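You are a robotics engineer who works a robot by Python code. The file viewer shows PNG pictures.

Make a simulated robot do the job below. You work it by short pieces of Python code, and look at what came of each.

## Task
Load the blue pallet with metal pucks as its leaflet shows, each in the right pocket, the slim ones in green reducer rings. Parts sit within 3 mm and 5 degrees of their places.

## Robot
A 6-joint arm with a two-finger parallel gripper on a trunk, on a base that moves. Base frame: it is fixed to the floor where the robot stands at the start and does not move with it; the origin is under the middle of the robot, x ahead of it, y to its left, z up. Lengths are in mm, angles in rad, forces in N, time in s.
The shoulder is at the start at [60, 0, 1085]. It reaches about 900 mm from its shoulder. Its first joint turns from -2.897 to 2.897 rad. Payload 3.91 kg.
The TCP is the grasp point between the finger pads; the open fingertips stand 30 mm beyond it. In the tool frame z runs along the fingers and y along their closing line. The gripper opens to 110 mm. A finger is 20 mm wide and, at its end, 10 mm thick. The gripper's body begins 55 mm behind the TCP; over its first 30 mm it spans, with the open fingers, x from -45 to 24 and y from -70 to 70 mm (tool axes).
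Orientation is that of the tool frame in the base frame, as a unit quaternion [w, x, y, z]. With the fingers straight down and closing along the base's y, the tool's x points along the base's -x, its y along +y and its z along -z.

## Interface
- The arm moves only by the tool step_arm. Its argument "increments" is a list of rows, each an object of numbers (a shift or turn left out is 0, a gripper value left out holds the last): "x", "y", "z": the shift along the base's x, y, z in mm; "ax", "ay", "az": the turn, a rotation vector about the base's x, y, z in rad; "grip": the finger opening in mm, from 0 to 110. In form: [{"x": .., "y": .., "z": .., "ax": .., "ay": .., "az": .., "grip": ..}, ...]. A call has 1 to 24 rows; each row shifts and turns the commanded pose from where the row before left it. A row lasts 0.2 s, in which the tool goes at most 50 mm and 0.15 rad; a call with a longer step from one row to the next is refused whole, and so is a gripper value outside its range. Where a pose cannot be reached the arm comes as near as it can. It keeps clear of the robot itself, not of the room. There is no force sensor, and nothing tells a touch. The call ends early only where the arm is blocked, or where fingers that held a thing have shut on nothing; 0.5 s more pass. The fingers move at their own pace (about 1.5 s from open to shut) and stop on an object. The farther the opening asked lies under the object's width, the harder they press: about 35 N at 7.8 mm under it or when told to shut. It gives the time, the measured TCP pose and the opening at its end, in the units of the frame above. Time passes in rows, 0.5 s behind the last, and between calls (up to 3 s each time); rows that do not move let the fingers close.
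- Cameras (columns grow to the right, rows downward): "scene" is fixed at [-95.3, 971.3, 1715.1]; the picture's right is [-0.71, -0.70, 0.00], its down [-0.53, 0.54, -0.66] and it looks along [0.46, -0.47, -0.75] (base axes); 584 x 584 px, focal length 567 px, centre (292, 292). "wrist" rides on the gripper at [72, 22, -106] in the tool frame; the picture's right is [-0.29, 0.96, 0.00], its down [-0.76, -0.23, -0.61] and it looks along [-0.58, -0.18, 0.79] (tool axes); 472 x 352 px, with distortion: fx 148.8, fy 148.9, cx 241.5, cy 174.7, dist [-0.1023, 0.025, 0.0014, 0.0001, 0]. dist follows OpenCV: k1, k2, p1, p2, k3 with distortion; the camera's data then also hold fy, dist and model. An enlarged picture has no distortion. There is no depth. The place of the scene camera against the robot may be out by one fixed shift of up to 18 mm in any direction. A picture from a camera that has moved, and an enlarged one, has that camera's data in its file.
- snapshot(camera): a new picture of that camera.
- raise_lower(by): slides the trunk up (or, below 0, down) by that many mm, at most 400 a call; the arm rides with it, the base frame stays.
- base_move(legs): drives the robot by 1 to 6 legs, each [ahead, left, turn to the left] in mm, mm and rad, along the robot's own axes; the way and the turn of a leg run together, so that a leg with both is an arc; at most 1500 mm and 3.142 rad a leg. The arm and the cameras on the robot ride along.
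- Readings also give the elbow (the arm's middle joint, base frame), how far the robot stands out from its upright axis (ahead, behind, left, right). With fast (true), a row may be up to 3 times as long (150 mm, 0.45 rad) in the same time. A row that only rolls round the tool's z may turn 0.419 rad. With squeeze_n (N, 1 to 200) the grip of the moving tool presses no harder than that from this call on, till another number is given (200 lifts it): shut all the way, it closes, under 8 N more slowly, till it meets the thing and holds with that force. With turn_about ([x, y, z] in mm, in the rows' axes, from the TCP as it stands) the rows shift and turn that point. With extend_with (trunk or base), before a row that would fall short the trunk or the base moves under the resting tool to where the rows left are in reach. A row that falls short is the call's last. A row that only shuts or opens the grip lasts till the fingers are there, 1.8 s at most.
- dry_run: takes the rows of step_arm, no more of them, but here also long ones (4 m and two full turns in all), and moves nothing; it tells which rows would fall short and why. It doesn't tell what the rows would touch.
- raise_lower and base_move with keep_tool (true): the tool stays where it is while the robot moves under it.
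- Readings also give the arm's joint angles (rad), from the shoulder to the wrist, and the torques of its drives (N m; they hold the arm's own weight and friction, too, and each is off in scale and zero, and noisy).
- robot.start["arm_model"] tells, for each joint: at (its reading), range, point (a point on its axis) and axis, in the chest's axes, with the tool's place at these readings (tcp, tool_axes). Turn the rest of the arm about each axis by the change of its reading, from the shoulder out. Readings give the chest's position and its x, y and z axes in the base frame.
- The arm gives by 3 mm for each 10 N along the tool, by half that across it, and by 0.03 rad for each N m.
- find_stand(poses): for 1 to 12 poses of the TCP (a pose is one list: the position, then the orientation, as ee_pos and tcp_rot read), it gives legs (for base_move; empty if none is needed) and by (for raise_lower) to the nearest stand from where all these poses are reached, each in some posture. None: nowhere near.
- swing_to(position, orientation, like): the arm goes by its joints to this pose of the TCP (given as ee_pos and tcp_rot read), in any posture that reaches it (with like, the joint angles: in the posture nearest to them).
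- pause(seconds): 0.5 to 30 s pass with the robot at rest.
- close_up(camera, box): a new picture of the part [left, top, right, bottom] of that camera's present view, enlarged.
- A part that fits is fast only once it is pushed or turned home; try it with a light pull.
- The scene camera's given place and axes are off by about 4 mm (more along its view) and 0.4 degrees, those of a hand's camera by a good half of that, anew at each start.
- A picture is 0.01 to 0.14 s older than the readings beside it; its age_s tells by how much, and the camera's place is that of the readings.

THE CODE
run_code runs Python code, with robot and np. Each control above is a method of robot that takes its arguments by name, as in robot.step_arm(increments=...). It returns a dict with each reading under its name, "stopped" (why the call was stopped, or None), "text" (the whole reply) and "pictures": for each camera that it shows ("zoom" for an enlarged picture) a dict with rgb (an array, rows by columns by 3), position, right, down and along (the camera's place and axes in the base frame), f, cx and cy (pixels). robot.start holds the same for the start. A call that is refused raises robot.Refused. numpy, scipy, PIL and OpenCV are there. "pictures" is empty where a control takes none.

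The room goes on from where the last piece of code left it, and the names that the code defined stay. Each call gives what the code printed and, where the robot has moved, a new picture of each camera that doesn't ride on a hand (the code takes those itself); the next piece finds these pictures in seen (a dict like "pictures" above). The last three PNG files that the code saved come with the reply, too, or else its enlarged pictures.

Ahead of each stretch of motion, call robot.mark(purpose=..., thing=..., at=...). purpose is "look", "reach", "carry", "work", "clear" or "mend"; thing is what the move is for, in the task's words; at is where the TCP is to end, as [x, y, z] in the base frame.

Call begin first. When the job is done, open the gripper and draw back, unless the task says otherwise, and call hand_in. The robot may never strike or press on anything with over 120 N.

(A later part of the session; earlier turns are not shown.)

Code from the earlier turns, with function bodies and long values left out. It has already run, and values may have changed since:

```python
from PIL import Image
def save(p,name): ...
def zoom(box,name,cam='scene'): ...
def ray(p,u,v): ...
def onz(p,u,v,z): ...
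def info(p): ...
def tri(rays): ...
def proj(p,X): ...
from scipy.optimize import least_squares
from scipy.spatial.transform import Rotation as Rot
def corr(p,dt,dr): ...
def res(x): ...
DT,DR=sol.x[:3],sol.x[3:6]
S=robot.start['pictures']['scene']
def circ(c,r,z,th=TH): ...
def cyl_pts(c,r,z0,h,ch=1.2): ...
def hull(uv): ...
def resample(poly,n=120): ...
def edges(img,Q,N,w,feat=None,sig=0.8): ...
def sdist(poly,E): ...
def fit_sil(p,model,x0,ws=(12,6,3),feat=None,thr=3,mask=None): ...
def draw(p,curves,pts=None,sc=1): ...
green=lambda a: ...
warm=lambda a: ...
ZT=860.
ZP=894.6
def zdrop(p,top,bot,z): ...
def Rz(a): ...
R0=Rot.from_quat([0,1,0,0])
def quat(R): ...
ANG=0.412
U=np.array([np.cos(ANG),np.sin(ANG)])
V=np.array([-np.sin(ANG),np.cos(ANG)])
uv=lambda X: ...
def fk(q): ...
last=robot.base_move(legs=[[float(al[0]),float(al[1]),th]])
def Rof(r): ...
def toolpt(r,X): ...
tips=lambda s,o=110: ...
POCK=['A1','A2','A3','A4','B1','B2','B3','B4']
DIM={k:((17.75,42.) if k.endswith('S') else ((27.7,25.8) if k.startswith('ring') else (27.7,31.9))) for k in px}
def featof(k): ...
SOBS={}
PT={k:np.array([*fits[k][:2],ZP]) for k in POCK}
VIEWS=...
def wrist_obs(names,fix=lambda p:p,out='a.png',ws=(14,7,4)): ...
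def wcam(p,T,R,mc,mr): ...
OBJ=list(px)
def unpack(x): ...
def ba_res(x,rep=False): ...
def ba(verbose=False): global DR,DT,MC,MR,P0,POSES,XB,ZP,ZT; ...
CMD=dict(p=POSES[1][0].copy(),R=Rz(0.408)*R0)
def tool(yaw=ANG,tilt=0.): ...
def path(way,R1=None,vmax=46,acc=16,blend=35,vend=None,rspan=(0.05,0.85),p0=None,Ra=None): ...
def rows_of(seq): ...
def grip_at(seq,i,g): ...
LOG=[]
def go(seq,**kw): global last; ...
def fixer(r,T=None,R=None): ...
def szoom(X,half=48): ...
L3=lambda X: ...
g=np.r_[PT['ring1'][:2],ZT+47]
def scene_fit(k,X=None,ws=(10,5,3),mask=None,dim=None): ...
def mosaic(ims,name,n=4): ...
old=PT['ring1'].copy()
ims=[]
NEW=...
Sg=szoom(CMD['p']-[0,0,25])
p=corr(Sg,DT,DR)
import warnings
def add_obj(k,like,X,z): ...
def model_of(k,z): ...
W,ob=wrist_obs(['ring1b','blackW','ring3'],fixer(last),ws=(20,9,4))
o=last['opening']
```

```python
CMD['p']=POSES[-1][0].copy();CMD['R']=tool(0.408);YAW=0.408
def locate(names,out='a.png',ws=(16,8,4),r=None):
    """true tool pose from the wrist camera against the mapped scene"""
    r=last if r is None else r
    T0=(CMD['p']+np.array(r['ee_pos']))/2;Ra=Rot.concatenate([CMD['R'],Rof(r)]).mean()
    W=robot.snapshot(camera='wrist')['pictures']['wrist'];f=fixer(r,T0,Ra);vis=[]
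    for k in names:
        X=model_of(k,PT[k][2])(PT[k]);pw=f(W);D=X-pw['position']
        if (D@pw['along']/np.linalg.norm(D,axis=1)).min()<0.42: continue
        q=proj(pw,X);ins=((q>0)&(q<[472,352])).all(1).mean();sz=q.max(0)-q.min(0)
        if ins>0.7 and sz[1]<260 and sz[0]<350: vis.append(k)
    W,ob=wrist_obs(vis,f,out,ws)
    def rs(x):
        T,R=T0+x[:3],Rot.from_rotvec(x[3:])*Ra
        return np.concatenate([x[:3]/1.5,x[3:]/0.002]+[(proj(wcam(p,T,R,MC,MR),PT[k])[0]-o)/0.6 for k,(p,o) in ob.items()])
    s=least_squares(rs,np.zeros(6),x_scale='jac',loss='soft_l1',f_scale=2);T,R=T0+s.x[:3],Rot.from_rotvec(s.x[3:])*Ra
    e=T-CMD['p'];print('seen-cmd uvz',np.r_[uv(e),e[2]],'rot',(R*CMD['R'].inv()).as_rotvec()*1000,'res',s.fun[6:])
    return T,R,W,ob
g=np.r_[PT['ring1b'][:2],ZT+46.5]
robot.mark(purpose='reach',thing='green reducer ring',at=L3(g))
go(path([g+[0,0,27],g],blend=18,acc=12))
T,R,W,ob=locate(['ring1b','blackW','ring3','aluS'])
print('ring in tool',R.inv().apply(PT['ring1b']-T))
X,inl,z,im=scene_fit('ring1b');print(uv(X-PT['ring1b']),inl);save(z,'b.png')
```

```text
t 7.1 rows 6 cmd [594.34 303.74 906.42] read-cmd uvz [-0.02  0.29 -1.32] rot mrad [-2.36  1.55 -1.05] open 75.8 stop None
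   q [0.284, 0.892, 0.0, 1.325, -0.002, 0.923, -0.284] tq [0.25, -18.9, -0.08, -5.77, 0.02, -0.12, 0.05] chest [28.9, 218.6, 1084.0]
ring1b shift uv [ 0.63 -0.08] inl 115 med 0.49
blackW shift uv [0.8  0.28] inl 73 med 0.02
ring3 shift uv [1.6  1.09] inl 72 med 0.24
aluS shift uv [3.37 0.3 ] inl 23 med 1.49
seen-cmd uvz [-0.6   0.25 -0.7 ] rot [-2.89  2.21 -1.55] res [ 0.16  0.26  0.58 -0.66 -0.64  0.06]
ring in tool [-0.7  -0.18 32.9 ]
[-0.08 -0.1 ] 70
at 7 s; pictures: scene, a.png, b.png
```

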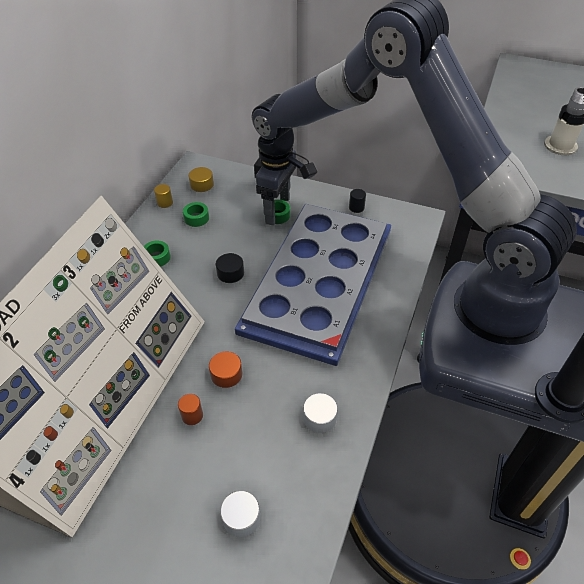

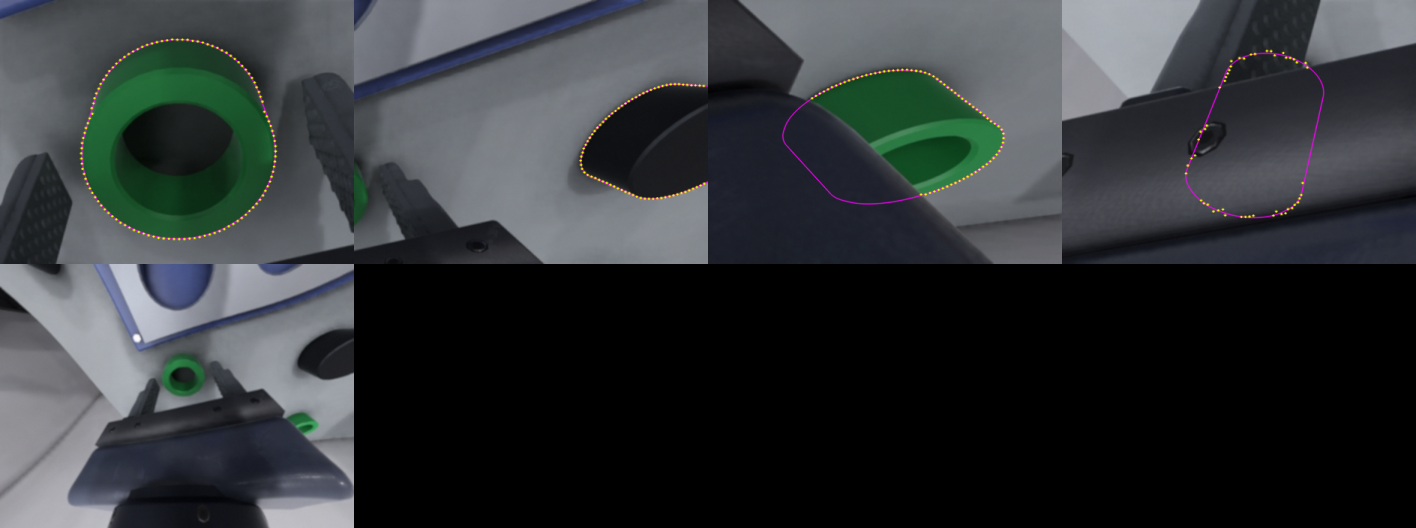

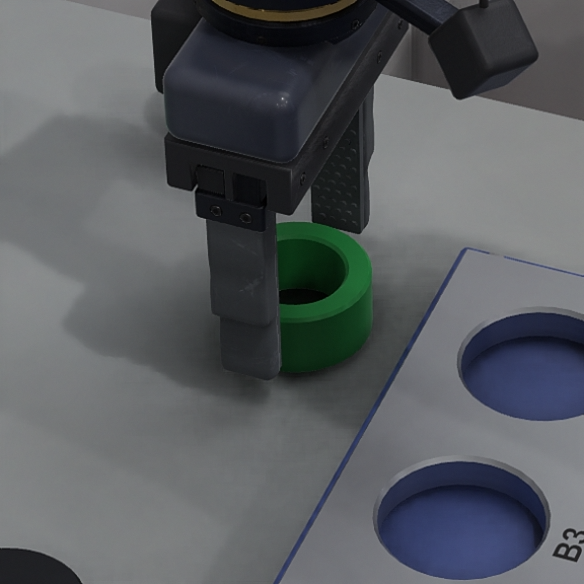

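```python
def shut(o): return [(CMD['p'].copy(),CMD['R'],o)]
def held_fit(k,c0,Rrel=None,out=None,ws=(14,7,3),free_tilt=True):
    """held cylinder in the tool frame from the wrist camera; Rrel = part's rotation in the tool frame"""
    r,h=DIM[k];Rrel=CMD['R'].inv() if Rrel is None else Rrel
    base=cyl_pts([0,0],r,-h/2,h);I=Rot.identity()
    m=lambda x:(Rot.from_rotvec([0,x[3]/100,0])*Rrel).apply(base)+x[:3]
    W=robot.snapshot(camera='wrist')['pictures']['wrist'];x=np.r_[c0,0]
    q=proj(wcam(W,np.zeros(3),I,MC,MR),m(x));c=(q.max(0)+q.min(0))/2;sz=q.max(0)-q.min(0);hh=max(30,sz[1]*.65,sz[0]*.5);hw=hh*4/3
    p=wcam(zoom([int(c[0]-hw),int(c[1]-hh),int(c[0]+hw),int(c[1]+hh)],None,'wrist'),np.zeros(3),I,MC,MR)
    for w in ws:
        Q,N=resample(hull(proj(p,m(x))));E,st,ok=edges(p['rgb'],Q,N,w,featof(k));E=E[ok&(st>1.5)]
        s=least_squares(lambda x:np.r_[sdist(hull(proj(p,m(x))),E),np.repeat((x[2]-c0[2])*0.5,30),np.repeat(x[3]*(0.2 if free_tilt else 5),10)],x,loss='cauchy',f_scale=.7);x=s.x
    print('held',k,x[:3],'tilt deg %.2f'%(x[3]*.573),'inl',int((abs(s.fun[:-40])<1).sum()))
    im=draw(p,[hull(proj(p,m(x)))],E,sc=2)
    if out: Image.fromarray(im).save(out)
    return x[:3]
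INH=np.array([-0.7,0,32.9]);k='ring1b'
def seat(pk,k,inh): return np.r_[PT[pk][:2],ZP-14+DIM[k][1]/2]-CMD['R'].apply(inh)
go(shut(45),squeeze_n=35)
s_=seat('A4',k,INH)
robot.mark(purpose='carry',thing='green reducer ring',at=L3(s_))
zc=s_[2]+45
go(path([np.r_[CMD['p'][:2],zc],np.r_[s_[:2],zc],s_+[0,0,22]],blend=22,acc=14))
T,R,W,ob=locate(POCK+['blackS'])
INH=held_fit(k,INH,out='b.png');C=T+R.apply(INH);print('ring-pocket by wrist',uv(C-PT['A4']),'bottom above plate',C[2]-12.9-ZP)
X,inl,z,im=scene_fit(k,C);print('by scene',uv(X-PT['A4']),inl);Image.fromarray(im).resize((640,640)).save('c.png')
```

```text
t 7.8 rows 1 cmd [594.34 303.74 906.42] read-cmd uvz [ 0.46  1.39 -2.92] rot mrad [-2.36  1.55 -1.05] open 54.9 stop None
   q [0.283, 0.894, 0.0, 1.328, -0.002, 0.922, -0.283] tq [0.44, -19.81, -0.2, -6.01, 0.04, -0.06, 0.02] chest [28.9, 218.6, 1084.0]
t 10.1 rows 9 cmd [414.66 252.25 947.62] read-cmd uvz [-0.25  1.58 -0.92] rot mrad [-2.36  1.55 -1.05] open 54.9 stop None
   q [0.372, 0.457, 0.0, 1.969, -0.003, 0.716, -0.37] tq [0.07, -12.0, -0.1, -5.27, 0.05, 0.04, 0.06] chest [27.5, 216.9, 1084.6]
A2 shift uv [0.02 0.62] inl 120 med 0.25
A3 shift uv [-0.26  0.2 ] inl 87 med 0.48
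A4 shift uv [-1.86  0.78] inl 19 med 1.44
B1 shift uv [0.41 1.21] inl 109 med 0.19
B2 shift uv [0.26 0.8 ] inl 104 med 0.18
B3 shift uv [0.04 0.48] inl 40 med 0.22
B4 shift uv [-0.02  0.51] inl 45 med 0.36
blackS shift uv [0.15 0.42] inl 116 med 0.13
seen-cmd uvz [-0.04  0.62 -0.51] rot [-3.29  1.24 -1.49] res [-0.24 -0.27  1.01  1.4   0.08 -0.57 -0.38  0.01 -0.49 -0.44]
held ring1b [-0.85 -0.06 31.53] tilt deg -0.09 inl 102
ring-pocket by wrist [0.03 0.48] bottom above plate 8.85832297242473
by scene [0.13 0.98] 102
at 10 s; pictures: scene, a.png, b.png, c.png
```

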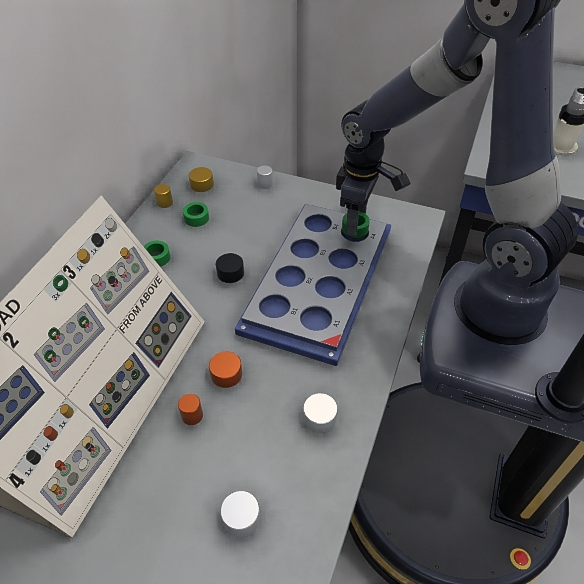

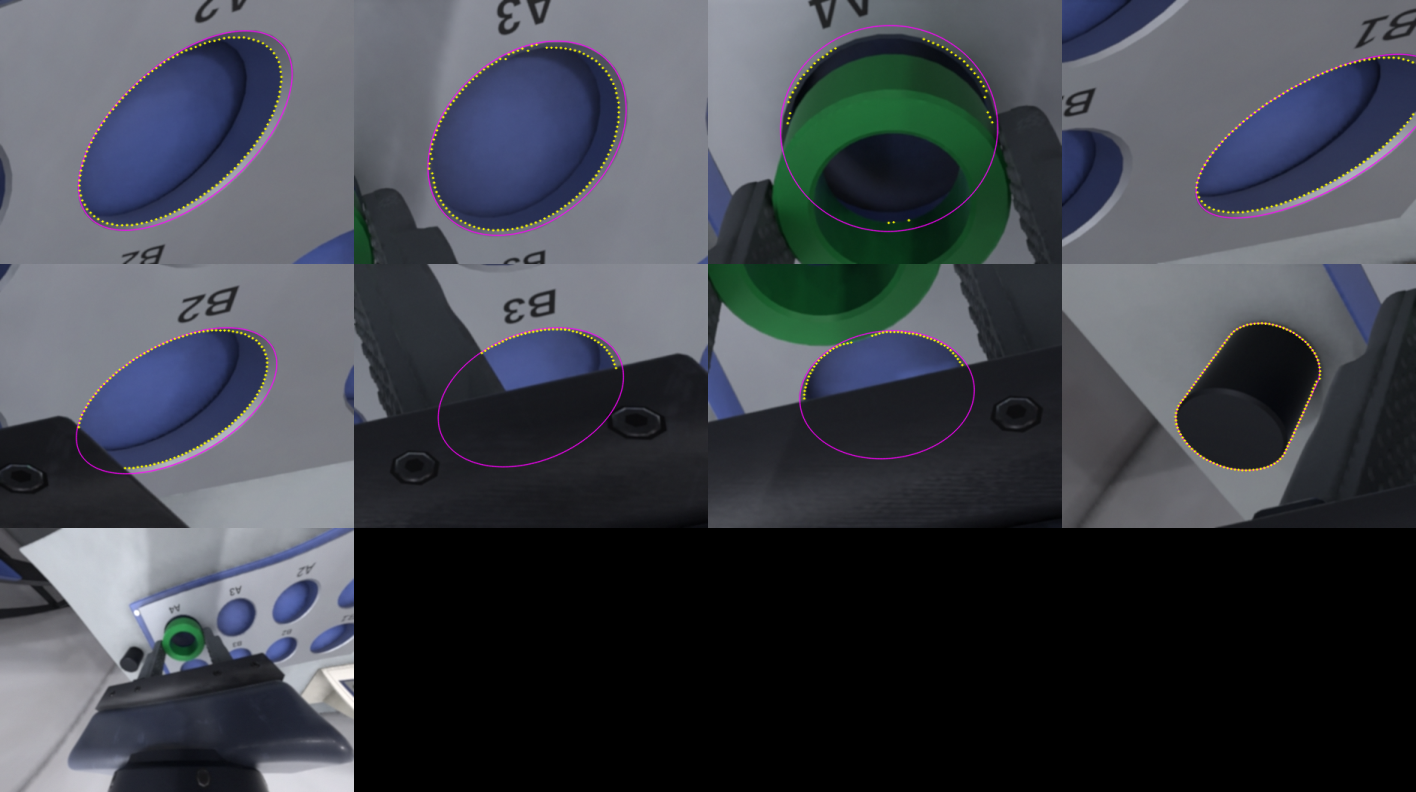

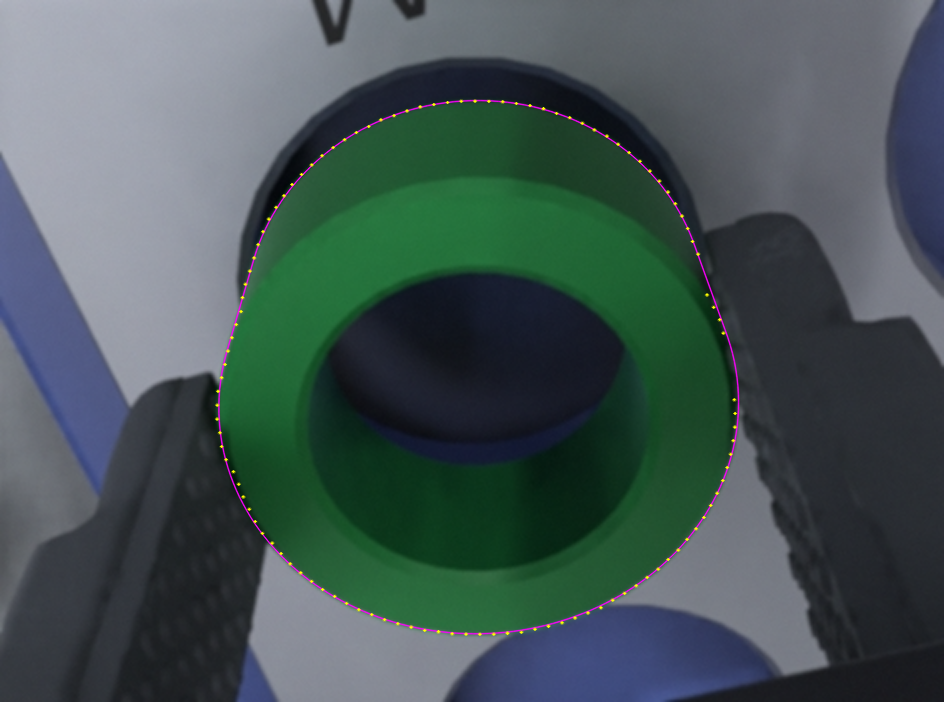

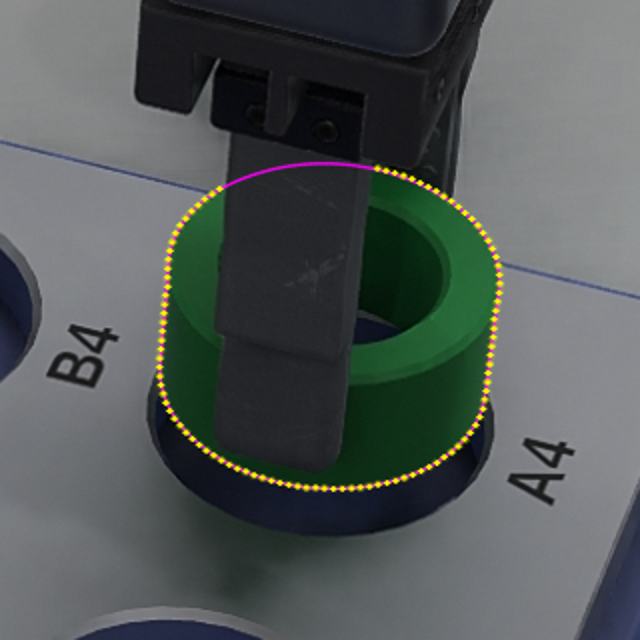

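```python
def w3(du,dv,dz=0): return np.r_[du*U+dv*V,dz]
def lower(du,dv,dz):
    p=CMD['p'];c=w3(du,dv)
    fr=[.18,.45,.75,.93,1] if dz<28 else [.12,.3,.55,.8,.95,1]
    return [(p+c*min(1,.6+.4*i)-[0,0,dz*f],CMD['R'],None) for i,f in enumerate(fr)]
def seated(k,pk,out=None):
    X0=np.r_[PT[pk][:2],ZP-14+DIM[k][1]/2];r,h=DIM[k]
    z=szoom(X0);p=corr(z,DT,DR);zt=ZP-14+h
    if k[:4] in('alu1','alu2'): m=lambda x:circ(x,26.62,zt);mask=None
    else:
        m=lambda x:cyl_pts(x,r,ZP-14,h);vm=proj(p,[*X0[:2],zt])[0,1]+15;mask=lambda E:E[:,1]<vm
    x,E,f=fit_sil(p,m,X0[:2],ws=(10,5,3),feat=featof(k),thr=2,mask=mask);inl=int((abs(f)<.8).sum());d=uv(x-X0[:2])
    print('seated?',k,pk,'top face off uv',d,'inl',inl);im=draw(p,[hull(proj(p,m(x)))],E)[132:452,132:452]
    if out: Image.fromarray(im).resize((640,640)).save(out)
    return d,inl,im
go(lower(-0.05,-0.55,22.2))
d,inl,im=seated(k,'A4','c.png');assert inl>25 and np.abs(d).max()<1.6
robot.mark(purpose='clear',thing='green reducer ring',at=L3(CMD['p']+[0,0,45]))
go(shut(72))
k='ring2';g=np.r_[PT[k][:2],ZT+47.5]
robot.mark(purpose='reach',thing='green reducer ring',at=L3(g))
go(path([np.r_[CMD['p'][:2],975],np.r_[g[:2],960],g],blend=25,acc=14))
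T,R,W,ob=locate(['ring2','blackW','ring3','brassW','aluS'])
print('in tool',R.inv().apply(PT[k]-T))
d,inl,im=seated('ring1b','A4','c.png')
```

```text
t 11.5 rows 5 cmd [414.84 251.73 925.42] read-cmd uvz [-0.08  1.42 -1.42] rot mrad [ 0.    0.   -1.05] open 54.9 stop None
   q [0.372, 0.518, 0.0, 1.981, -0.002, 0.644, -0.37] tq [0.83, -12.16, -0.03, -3.81, -0.1, 0.03, -0.02] chest [27.6, 216.9, 1084.7]
seated? ring1b A4 top face off uv [ 0.8  -0.33] inl 32
t 12.3 rows 1 cmd [414.84 251.73 925.42] read-cmd uvz [-0.36  0.78 -1.62] rot mrad [-2.36  1.55  4.83] open 71.6 stop None
   q [0.374, 0.517, 0.0, 1.983, 0.0, 0.642, -0.379] tq [-0.47, -11.2, 0.04, -4.93, 0.02, -0.08, 0.04] chest [27.5, 216.8, 1084.6]
t 15.5 rows 13 cmd [717.66 435.82 907.42] read-cmd uvz [-0.07  0.23 -2.52] rot mrad [-2.77  3.51  4.83] open 71.6 stop None
   q [0.11, 1.288, 0.0, 0.504, 0.0, 1.349, -0.115] tq [0.49, -26.02, 0.04, -7.23, 0.06, -0.12, 0.0] chest [27.6, 217.2, 1085.0]
ring2 shift uv [1.68 0.27] inl 118 med 0.25
ring3 shift uv [ 1.89 -0.05] inl 118 med 0.25
brassW shift uv [1.52 0.6 ] inl 47 med 0.24
aluS shift uv [1.95 0.68] inl 80 med 0.25
seen-cmd uvz [-1.97 -0.07 -0.93] rot [-1.63  1.59  2.95] res [-0.06  0.55 -0.01 -0.44  0.04 -0.31]
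in tool [-2.04  0.1  33.67]
seated? ring1b A4 top face off uv [ 0.5  -0.06] inl 53
at 16 s; pictures: scene, a.png, c.png
```

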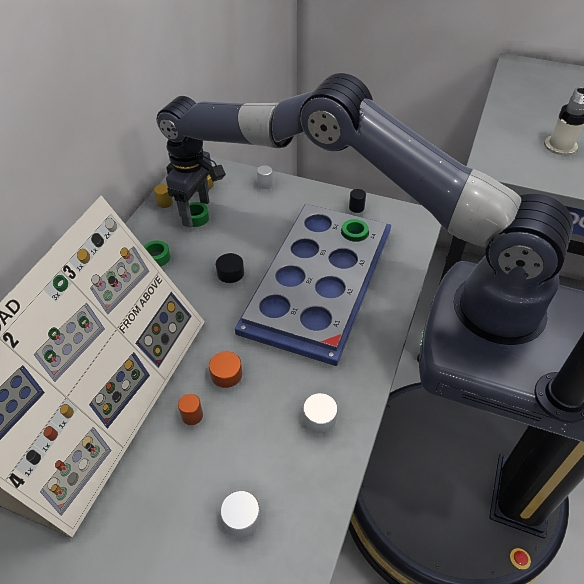

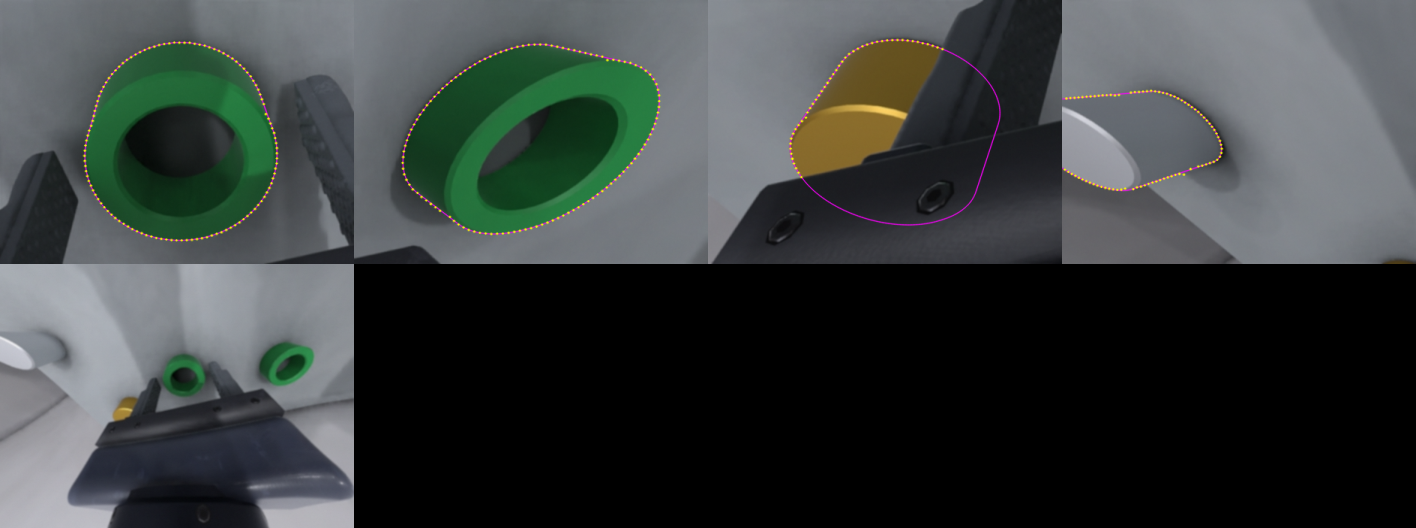

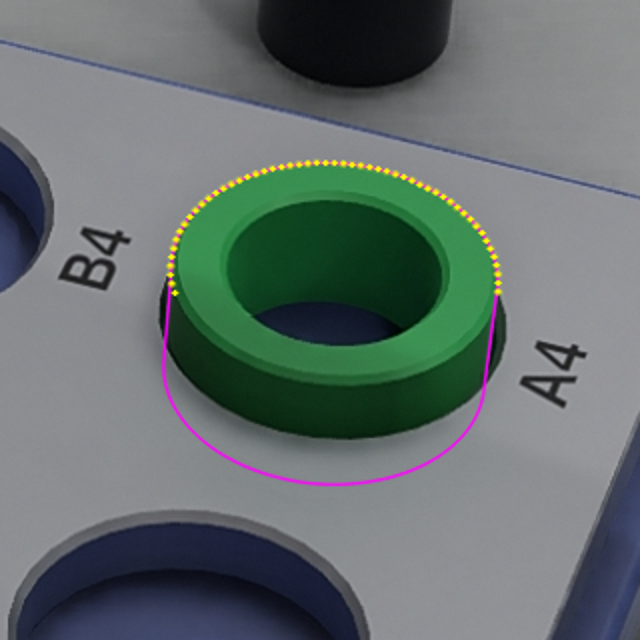

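```python
EMPTY=[p for p in POCK if p!='A4'];RINGOFF={'A4':d}
INH=R.inv().apply(PT[k]-T);INH[1]=0
def carry(k,pk,thing,clear,hover=22,extra=[],grip=45,sq=35,sag=0,R1=None,acc=14):
    global INH,T,R,C
    go(shut(grip),squeeze_n=sq)
    assert abs(last['opening']-2*DIM[k][0])<4
    Rrel=CMD['R'].inv();R1=CMD['R'] if R1 is None else R1
    s_=np.r_[PT[pk][:2],ZP-14+DIM[k][1]/2+sag]-R1.apply(INH)+w3(0.2,-0.5)
    robot.mark(purpose='carry',thing=thing,at=L3(s_))
    zc=s_[2]+clear
    go(path([np.r_[CMD['p'][:2],zc],np.r_[s_[:2],zc],s_+[0,0,hover]],R1,blend=22,acc=acc,rspan=(.2,.85)))
    T,R,W,ob=locate([p for p in EMPTY if p!=pk]+extra)
    INH=held_fit(k,INH,Rrel,out='b.png');C=T+R.apply(INH);print('part-pocket by wrist',uv(C-PT[pk]),'bottom above plate',C[2]-DIM[k][1]/2-ZP)
    X,inl,z,im=scene_fit(k,C);print('by scene',uv(X-PT[pk]),inl);Image.fromarray(im).resize((640,640)).save('c.png')
carry(k,'B2','green reducer ring',45)
```

```text
t 16.3 rows 1 cmd [717.66 435.82 907.42] read-cmd uvz [ 0.03 -0.04 -2.22] rot mrad [-2.77  3.51  4.83] open 55.2 stop None
   q [0.11, 1.29, 0.0, 0.503, 0.0, 1.351, -0.115] tq [0.28, -25.14, -0.02, -7.43, 0.11, -0.03, 0.02] chest [27.6, 217.2, 1085.0]
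t 19.6 rows 12 cmd [423.64 433.67 948.39] read-cmd uvz [ 0.7  -0.06 -3.59] rot mrad [-2.77  3.51  4.83] open 55.2 stop None
   q [-0.106, 0.576, 0.0, 1.77, 0.0, 0.798, 0.101] tq [0.52, -13.72, -0.03, -5.7, 0.08, -0.05, 0.01] chest [29.7, 217.0, 1084.2]
A2 shift uv [-0.5   0.58] inl 120 med 0.16
A3 shift uv [-0.66  0.65] inl 97 med 0.35
B1 shift uv [-0.33  0.63] inl 98 med 0.38
B3 shift uv [-0.45  0.46] inl 88 med 0.29
B4 shift uv [-0.4  -0.15] inl 118 med 0.29
seen-cmd uvz [ 0.88 -0.7  -2.04] rot [-0.32  3.02  3.62] res [ 0.47 -0.25 -0.58  0.69  0.08 -0.1  -0.52  0.28  0.64 -0.65]
held ring2 [-1.59 -0.06 33.49] tilt deg 0.10 inl 101
part-pocket by wrist [ 0.54 -1.22] bottom above plate 6.131765657184587
by scene [ 0.21 -0.14] 94
at 20 s; pictures: scene, a.png, b.png, c.png
```

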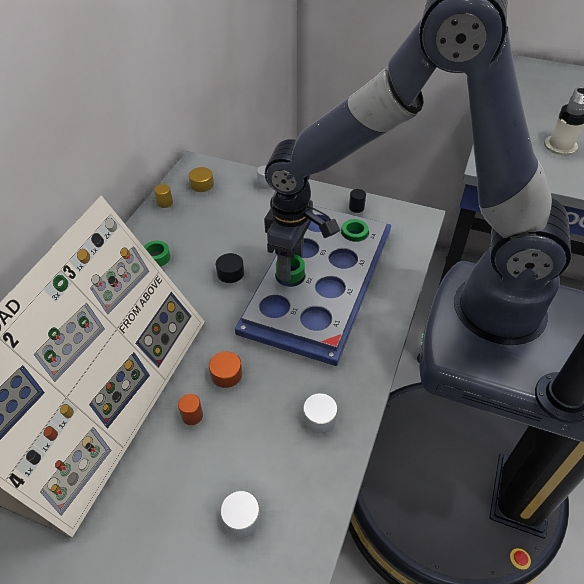

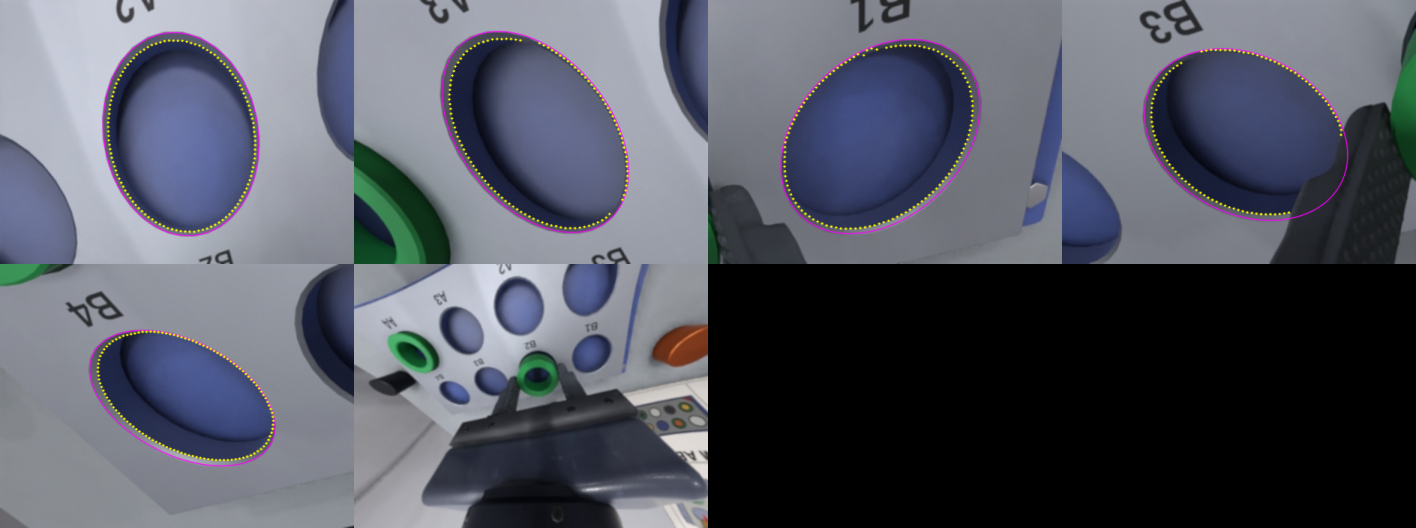

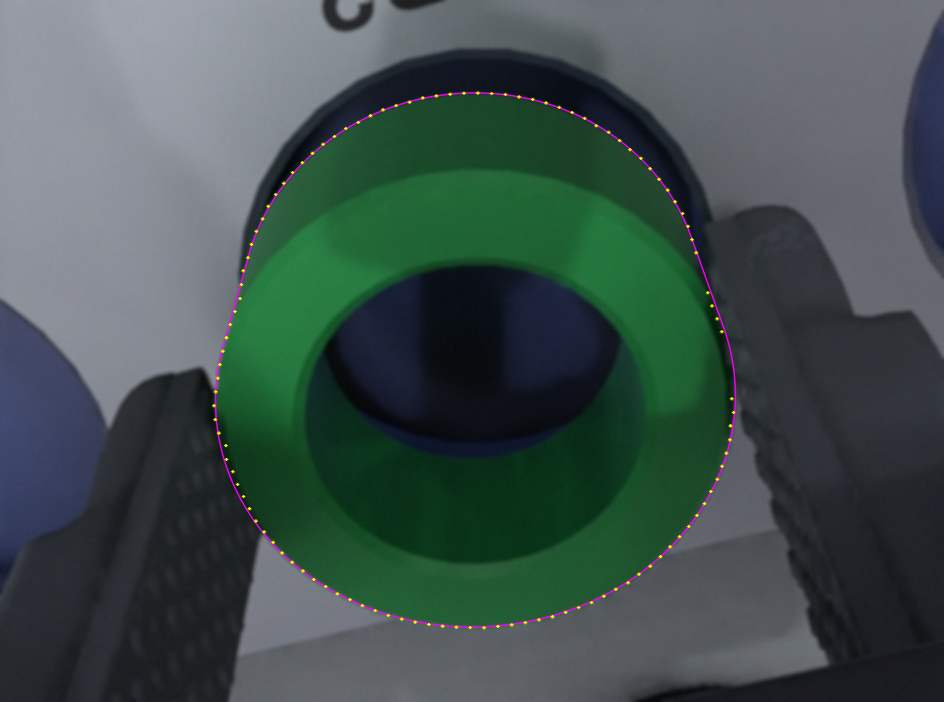

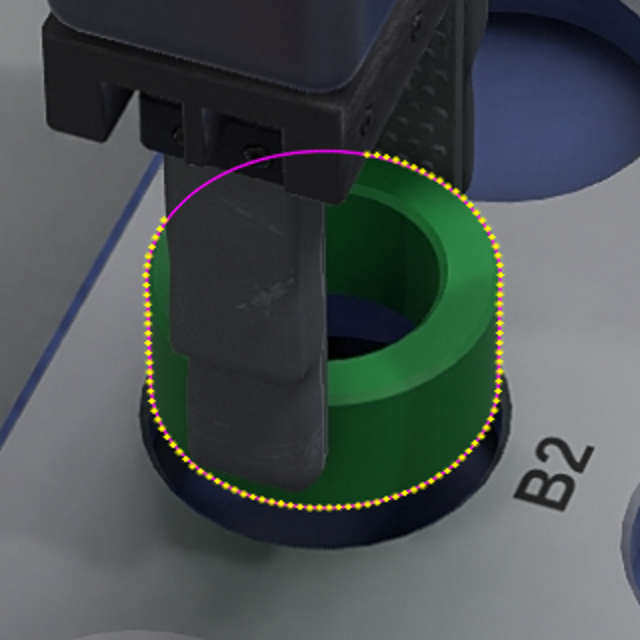

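```python
Sc=corr(S,DT,DR);print('leaflet corner uv',uv(onz(Sc,204,322,ZT)),'ring3',uv(PT['ring3']))
def put(k,pk,du,dv,dz,thing,op=72,tol=1.6,mininl=20):
    go(lower(du,dv,dz))
    d,inl,im=seated(k,pk,'c.png');assert inl>mininl and np.abs(d).max()<tol
    robot.mark(purpose='clear',thing=thing,at=L3(CMD['p']+[0,0,45]))
    go(shut(op))
    if pk in EMPTY: EMPTY.remove(pk)
def reach(k,thing,tipz,tilt=0.,yaw=None,z1=975,z2=960,others=[],op=None,du=0.):
    global INH,T,R
    X,inl,z,im=scene_fit(k);print('still there?',k,uv(X-PT[k]),inl)
    R1=tool(YAW if yaw is None else yaw,tilt)
    g=np.r_[PT[k][:2],ZT+tipz]-R1.apply([0,0,30])+w3(du,0)
    robot.mark(purpose='reach',thing=thing,at=L3(g))
    seq=path([np.r_[CMD['p'][:2],z1],np.r_[g[:2],z2],g],R1,blend=25,acc=14,rspan=(.15,.8))
    if op: grip_at(seq,3,op)
    go(seq)
    T,R,W,ob=locate([k]+others);INH=R.inv().apply(PT[k]-T);print('in tool',INH,'seen' if k in ob else 'NOT SEEN');INH[1]=0
put('ring2','B2',-0.35,0.8,19.7,'green reducer ring')
k='ring3';reach(k,'green reducer ring',18,tilt=0.1,others=['blackW','brassS','brassW'],du=1.5)
RINGOFF['B2']=seated('ring2','B2','c.png')[0]
```

```text
leaflet corner uv [685.34 368.64] ring3 [852.91 251.38]
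t 21.0 rows 5 cmd [422.99 434.26 928.69] read-cmd uvz [ 0.56  0.01 -2.99] rot mrad [-2.77  3.51  4.83] open 55.2 stop None
   q [-0.106, 0.614, 0.0, 1.782, 0.002, 0.745, 0.101] tq [0.75, -14.16, -0.14, -5.22, 0.02, -0.02, 0.03] chest [29.7, 217.0, 1084.2]
seated? ring2 B2 top face off uv [-0.01 -1.7 ] inl 31
Traceback (most recent call last):
  File "code23", line 19, in <module>
    put('ring2','B2',-0.35,0.8,19.7,'green reducer ring')
    ~~~^^^^^^^^^^^^^^^^^^^^^^^^^^^^^^^^^^^^^^^^^^^^^^^^^^
  File "code23", line 5, in put
    d,inl,im=seated(k,pk,'c.png');assert inl>mininl and np.abs(d).max()<tol
                                         ^^^^^^^^^^^^^^^^^^^^^^^^^^^^^^^^^^
AssertionError
at 21 s; pictures: scene, c.png
```

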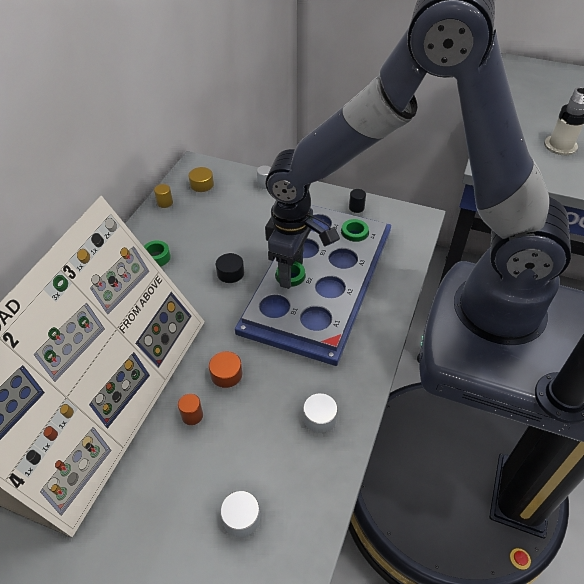

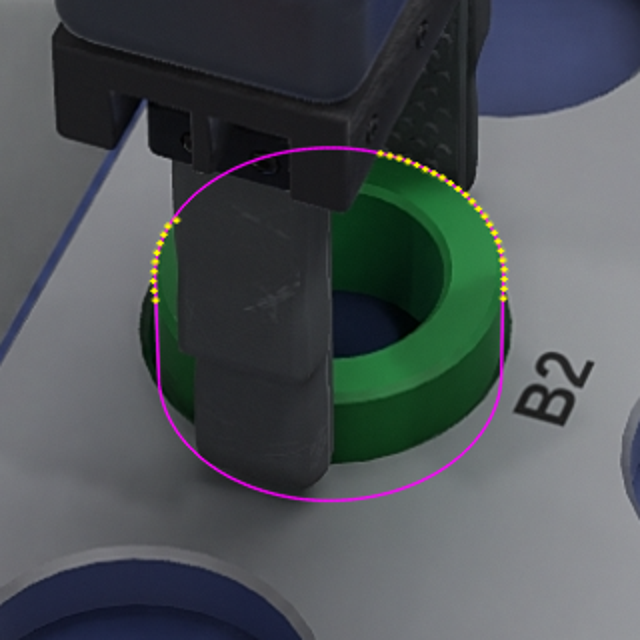

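```python
robot.mark(purpose='clear',thing='green reducer ring',at=L3(CMD['p']+[0,0,45]))
p_=CMD['p']-[0,0,1.5]
go([(p_,CMD['R'],None),(p_,CMD['R'],72)]);EMPTY.remove('B2')
k='ring3';reach(k,'green reducer ring',18,tilt=0.1,others=['blackW','brassS','brassW'],du=1.5)
RINGOFF['B2']=seated('ring2','B2','c.png')[0]
```

```text
t 21.7 rows 2 cmd [422.99 434.26 927.19] read-cmd uvz [-0.49  0.36 -1.49] rot mrad [-2.77  3.51  4.83] open 71.7 stop None
   q [-0.108, 0.62, 0.0, 1.784, 0.002, 0.742, 0.101] tq [0.05, -14.16, -0.1, -4.95, -0.04, -0.04, 0.06] chest [29.7, 217.0, 1084.2]
still there? ring3 [ 0.07 -0.04] 75
t 24.6 rows 12 cmd [679.5  571.3  907.77] read-cmd uvz [-0.31  1.55 -1.67] rot mrad [-3.25  3.29  5.16] open 71.7 stop None
   q [-0.101, 1.283, 0.0, 0.517, -0.01, 1.246, 0.099] tq [0.31, -25.96, -0.19, -7.39, 0.05, -0.26, 0.02] chest [28.8, 217.5, 1084.2]
ring3 shift uv [1.51 1.46] inl 118 med 0.49
brassS shift uv [1.74 1.15] inl 37 med 0.24
brassW shift uv [1.51 1.66] inl 119 med 0.49
seen-cmd uvz [-1.67 -0.67 -0.8 ] rot [-1.89  1.59  2.31] res [-0.06 -0.04 -0.04  0.  ]
in tool [ 0.19  0.7  34.29] seen
seated? ring2 B2 top face off uv [-0.37 -1.11] inl 55
at 25 s; pictures: scene, a.png, c.png
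```

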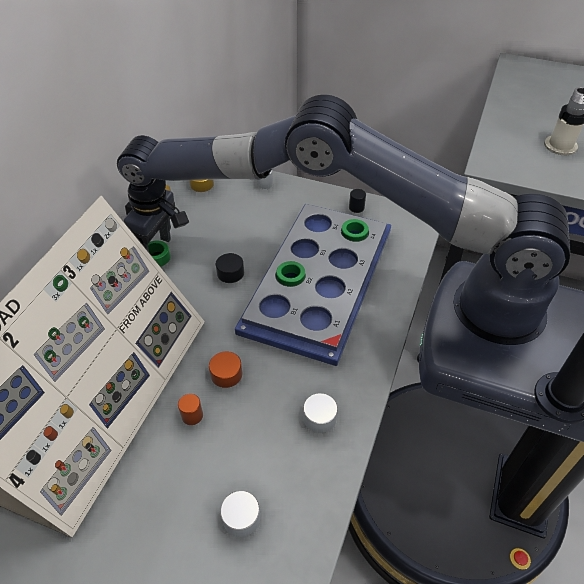

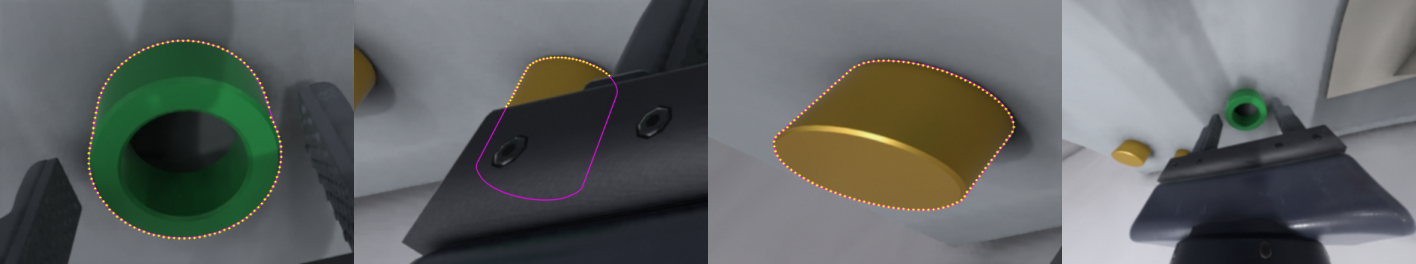

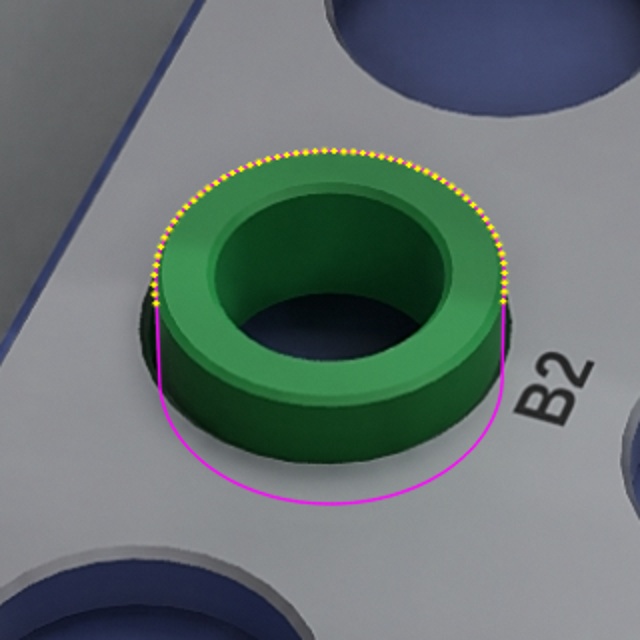

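```python
carry(k,'A1','green reducer ring',48,extra=['copW'])
```

```text
t 26.0 rows 1 cmd [679.5  571.3  907.77] read-cmd uvz [-0.83  1.35 -2.47] rot mrad [-5.2   2.88  5.06] open 54.4 stop None
   q [-0.101, 1.281, 0.0, 0.522, -0.01, 1.244, 0.099] tq [0.31, -25.97, -0.12, -7.33, 0.03, -0.2, 0.03] chest [28.8, 217.5, 1084.2]
t 29.3 rows 14 cmd [315.1  475.55 948.86] read-cmd uvz [-0.69  0.68 -1.76] rot mrad [-5.2   2.88  5.06] open 54.4 stop None
   q [-0.408, 0.419, 0.0, 2.032, -0.068, 0.606, 0.459] tq [0.2, -11.11, -0.08, -5.04, 0.07, -0.17, 0.0] chest [28.1, 218.6, 1084.2]
A2 shift uv [0.17 0.91] inl 91 med 0.35
A3 shift uv [0.25 0.91] inl 118 med 0.15
B1 shift uv [0.19 0.42] inl 51 med 0.31
B3 shift uv [0.09 0.63] inl 69 med 0.13
B4 shift uv [0.23 0.86] inl 95 med 0.04
copW shift uv [0.93 0.44] inl 76 med 0.25
seen-cmd uvz [-0.85 -0.22 -0.61] rot [-3.59  2.65  3.78] res [-0.24  1.13  0.07 -0.31  0.66  0.08 -0.66 -0.56  0.13 -0.63]
held ring3 [ 0.51 -0.06 34.01] tilt deg -0.66 inl 101
part-pocket by wrist [-1.12 -0.85] bottom above plate 7.624823413116246
by scene [-0.71 -0.19] 89
at 29 s; pictures: scene, a.png, b.png, c.png
```

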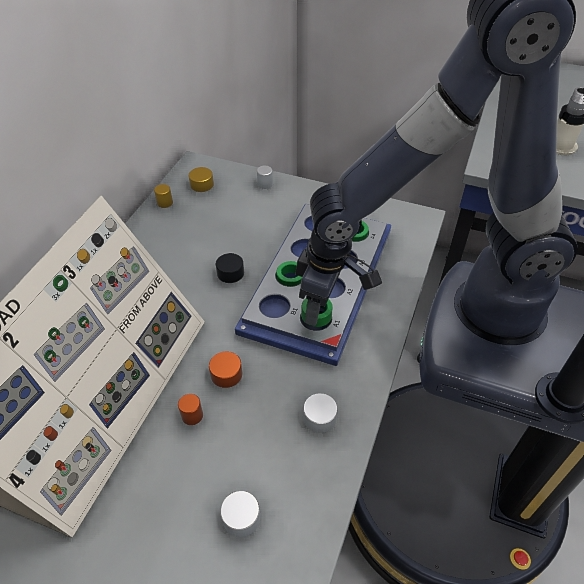

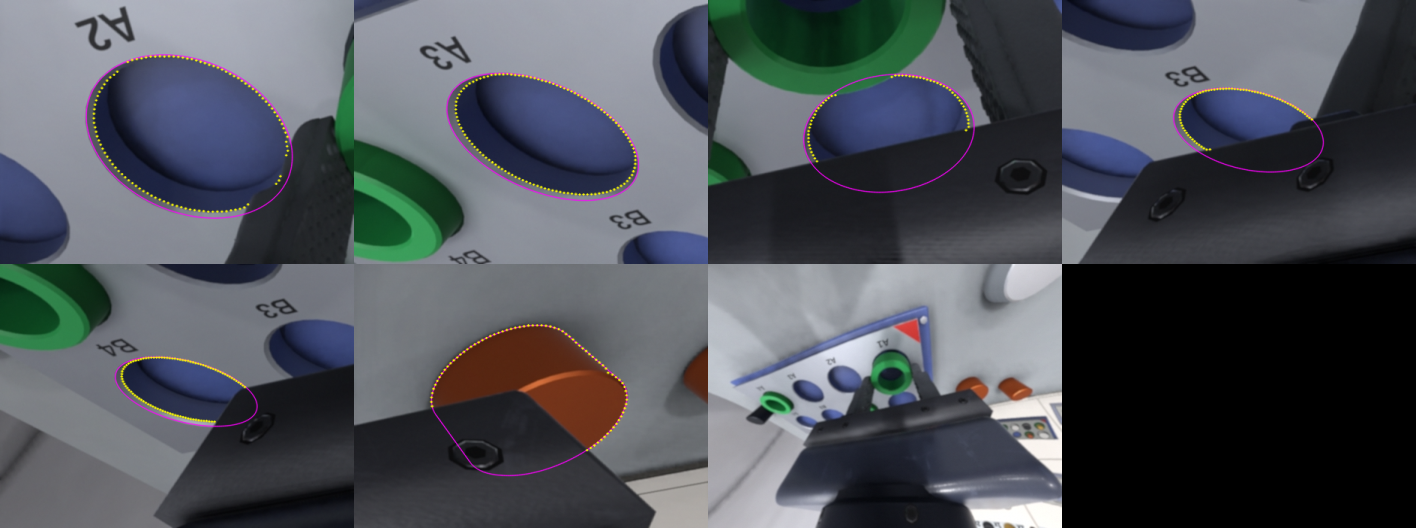

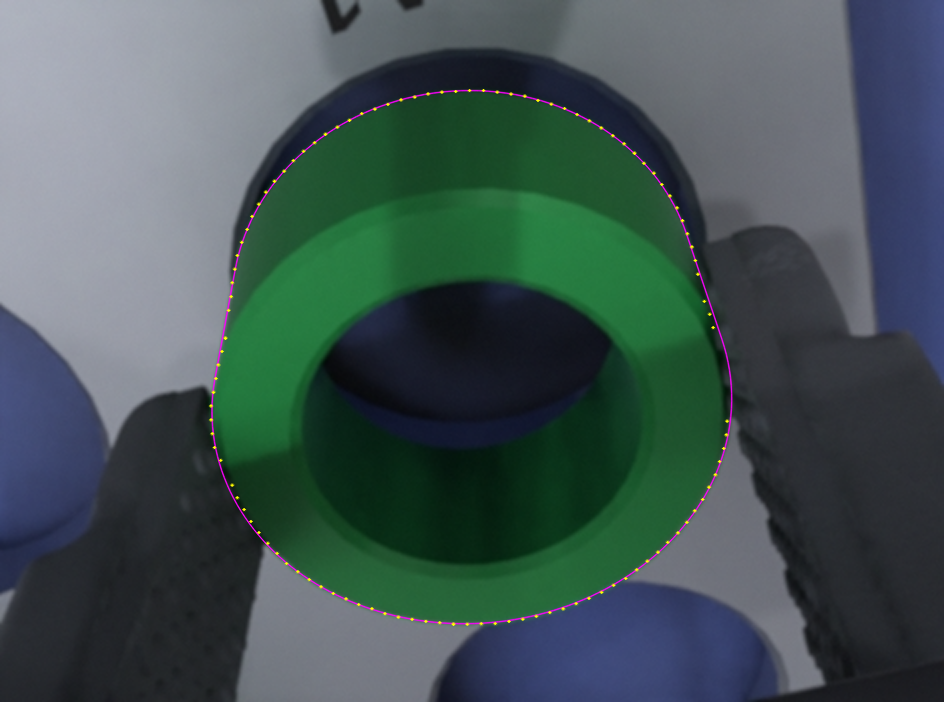

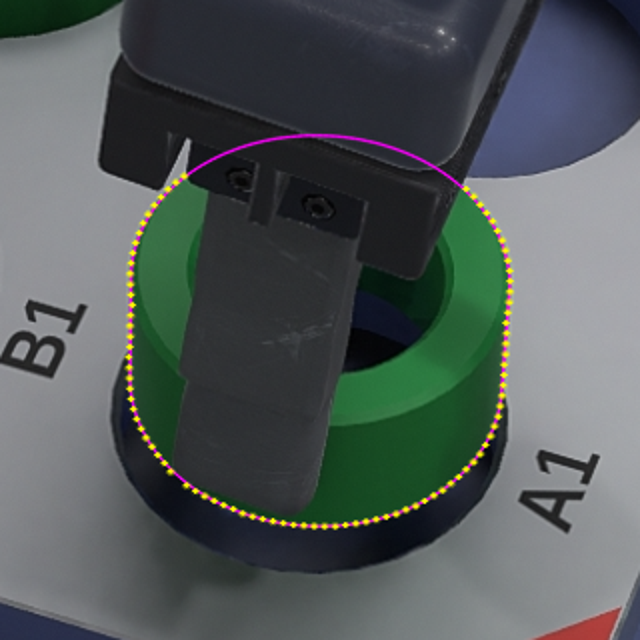

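```python
put('ring3','A1',0.85,0.5,21.5,'green reducer ring',tol=2.2,mininl=12)
k='brassW';reach(k,'wide brass puck',19.5,tilt=0.26,others=['brassS','aluS'],du=1.7,z1=978,z2=970)
RINGOFF['A1']=seated('ring3','A1','c.png')[0]
```

```text
t 31.3 rows 5 cmd [315.68 476.35 927.36] read-cmd uvz [-0.23  1.68 -1.46] rot mrad [-3.25  3.29  5.16] open 54.4 stop None
   q [-0.408, 0.482, 0.0, 2.04, -0.075, 0.532, 0.466] tq [0.29, -9.23, -0.16, -4.04, -0.09, -0.32, 0.06] chest [28.0, 218.5, 1084.3]
seated? ring3 A1 top face off uv [ 0.4  -0.75] inl 26
t 31.9 rows 1 cmd [315.68 476.35 927.36] read-cmd uvz [ 0.35  1.76 -2.96] rot mrad [-5.2   2.88  5.06] open 72.1 stop None
   q [-0.407, 0.483, 0.0, 2.044, -0.075, 0.529, 0.466] tq [-0.02, -11.12, -0.01, -4.4, -0.01, -0.16, 0.06] chest [28.2, 218.6, 1084.2]
still there? brassW [0.03 0.04] 118
t 36.5 rows 17 cmd [796.5  348.35 908.41] read-cmd uvz [-1.97 -0.51 -2.11] rot mrad [-1.43  1.62  4.1 ] open 72.4 stop None
   q [0.279, 1.321, 0.0, 0.457, 0.079, 1.115, -0.309] tq [0.08, -25.95, 0.02, -7.41, 0.11, -0.4, 0.05] chest [29.4, 216.9, 1084.4]
brassW shift uv [3.53 0.11] inl 94 med 0.52
brassS shift uv [3.88 0.46] inl 50 med 0.25
seen-cmd uvz [-2.92 -0.63 -2.79] rot [-0.78  0.91  2.05] res [-0.06 -0.13]
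in tool [-1.02  0.63 31.05] seen
seated? ring3 A1 top face off uv [ 0.38 -0.65] inl 54
at 36 s; pictures: scene, a.png, c.png
```

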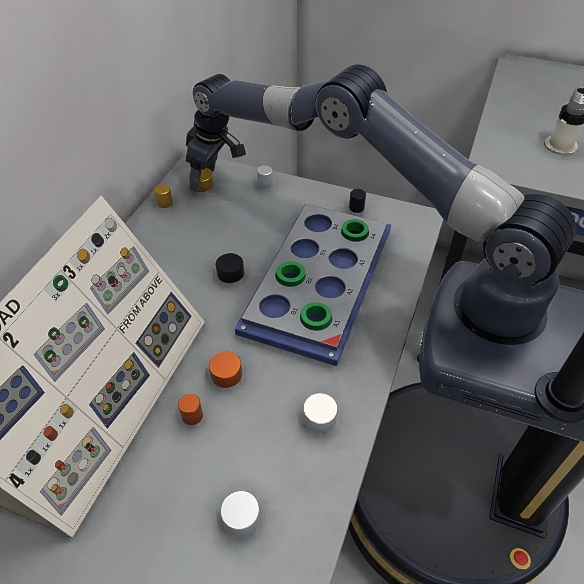

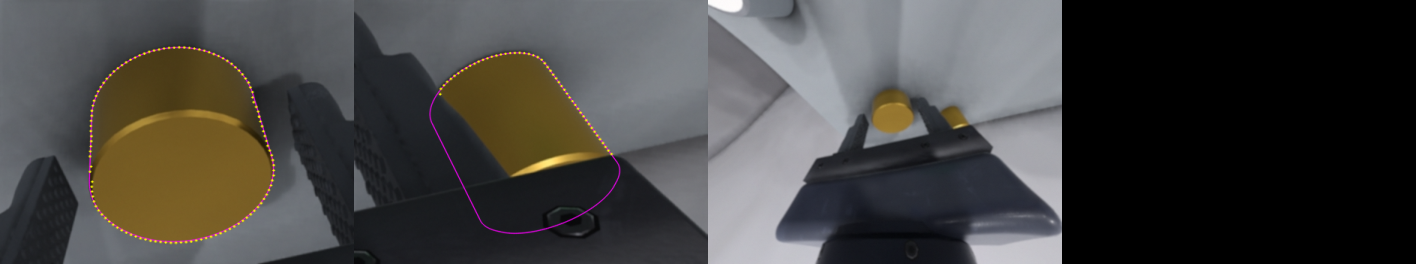

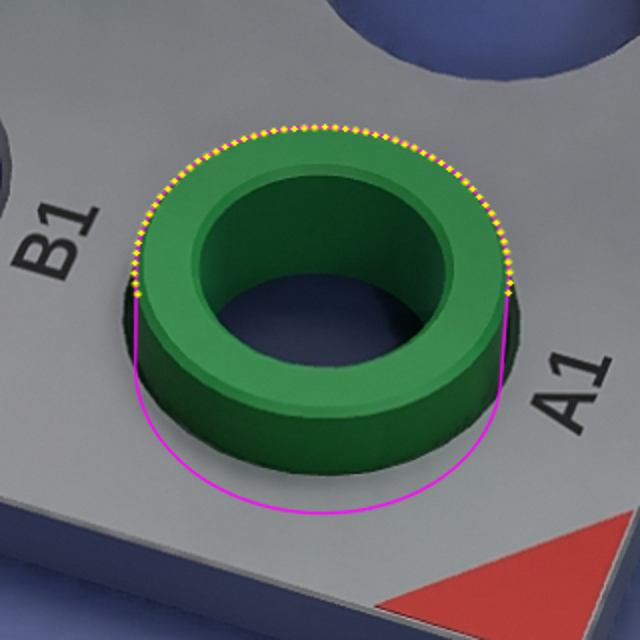

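```python
_shut=shut
def shut(o):
    p_=CMD['p']+[0,0,1.3];return [(p_,CMD['R'],64),(p_,CMD['R'],o)]
INH=INH+CMD['R'].inv().apply([0,0,-1.8])
try: carry(k,'B4','wide brass puck',48,extra=['blackS','blackW'],sag=2,acc=12)
finally: shut=_shut
```

```text
t 37.1 rows 2 cmd [796.5  348.35 909.71] read-cmd uvz [-1.29  0.07 -2.21] rot mrad [-3.12  1.27  1.91] open 55.1 stop None
   q [0.279, 1.325, 0.0, 0.445, 0.079, 1.124, -0.307] tq [0.66, -26.17, -0.05, -7.8, 0.19, -0.22, -0.01] chest [29.4, 216.9, 1084.4]
t 40.2 rows 13 cmd [482.35 281.13 951.32] read-cmd uvz [ 0.88  0.89 -4.02] rot mrad [-3.52  3.21  1.96] open 55.1 stop None
   q [0.353, 0.508, 0.0, 1.906, 0.183, 0.494, -0.506] tq [0.32, -15.91, 0.0, -7.02, 0.22, -0.58, 0.06] chest [29.6, 217.6, 1085.1]
B3 shift uv [1.74 0.84] inl 117 med 0.14
blackS shift uv [1.48 0.33] inl 116 med 0.25
blackW shift uv [3.28 1.72] inl 84 med 0.76
seen-cmd uvz [-0.78 -0.05 -2.56] rot [-3.83  3.03  1.06] res [ 0.14  0.66 -0.16 -0.14 -0.04 -0.9 ]
held brassW [-0.28 -0.06 33.43] tilt deg -0.45 inl 91
part-pocket by wrist [-0.83 -0.67] bottom above plate 6.719335103827689
by scene [-0.74 -0.08] 96
at 40 s; pictures: scene, a.png, b.png, c.png
```

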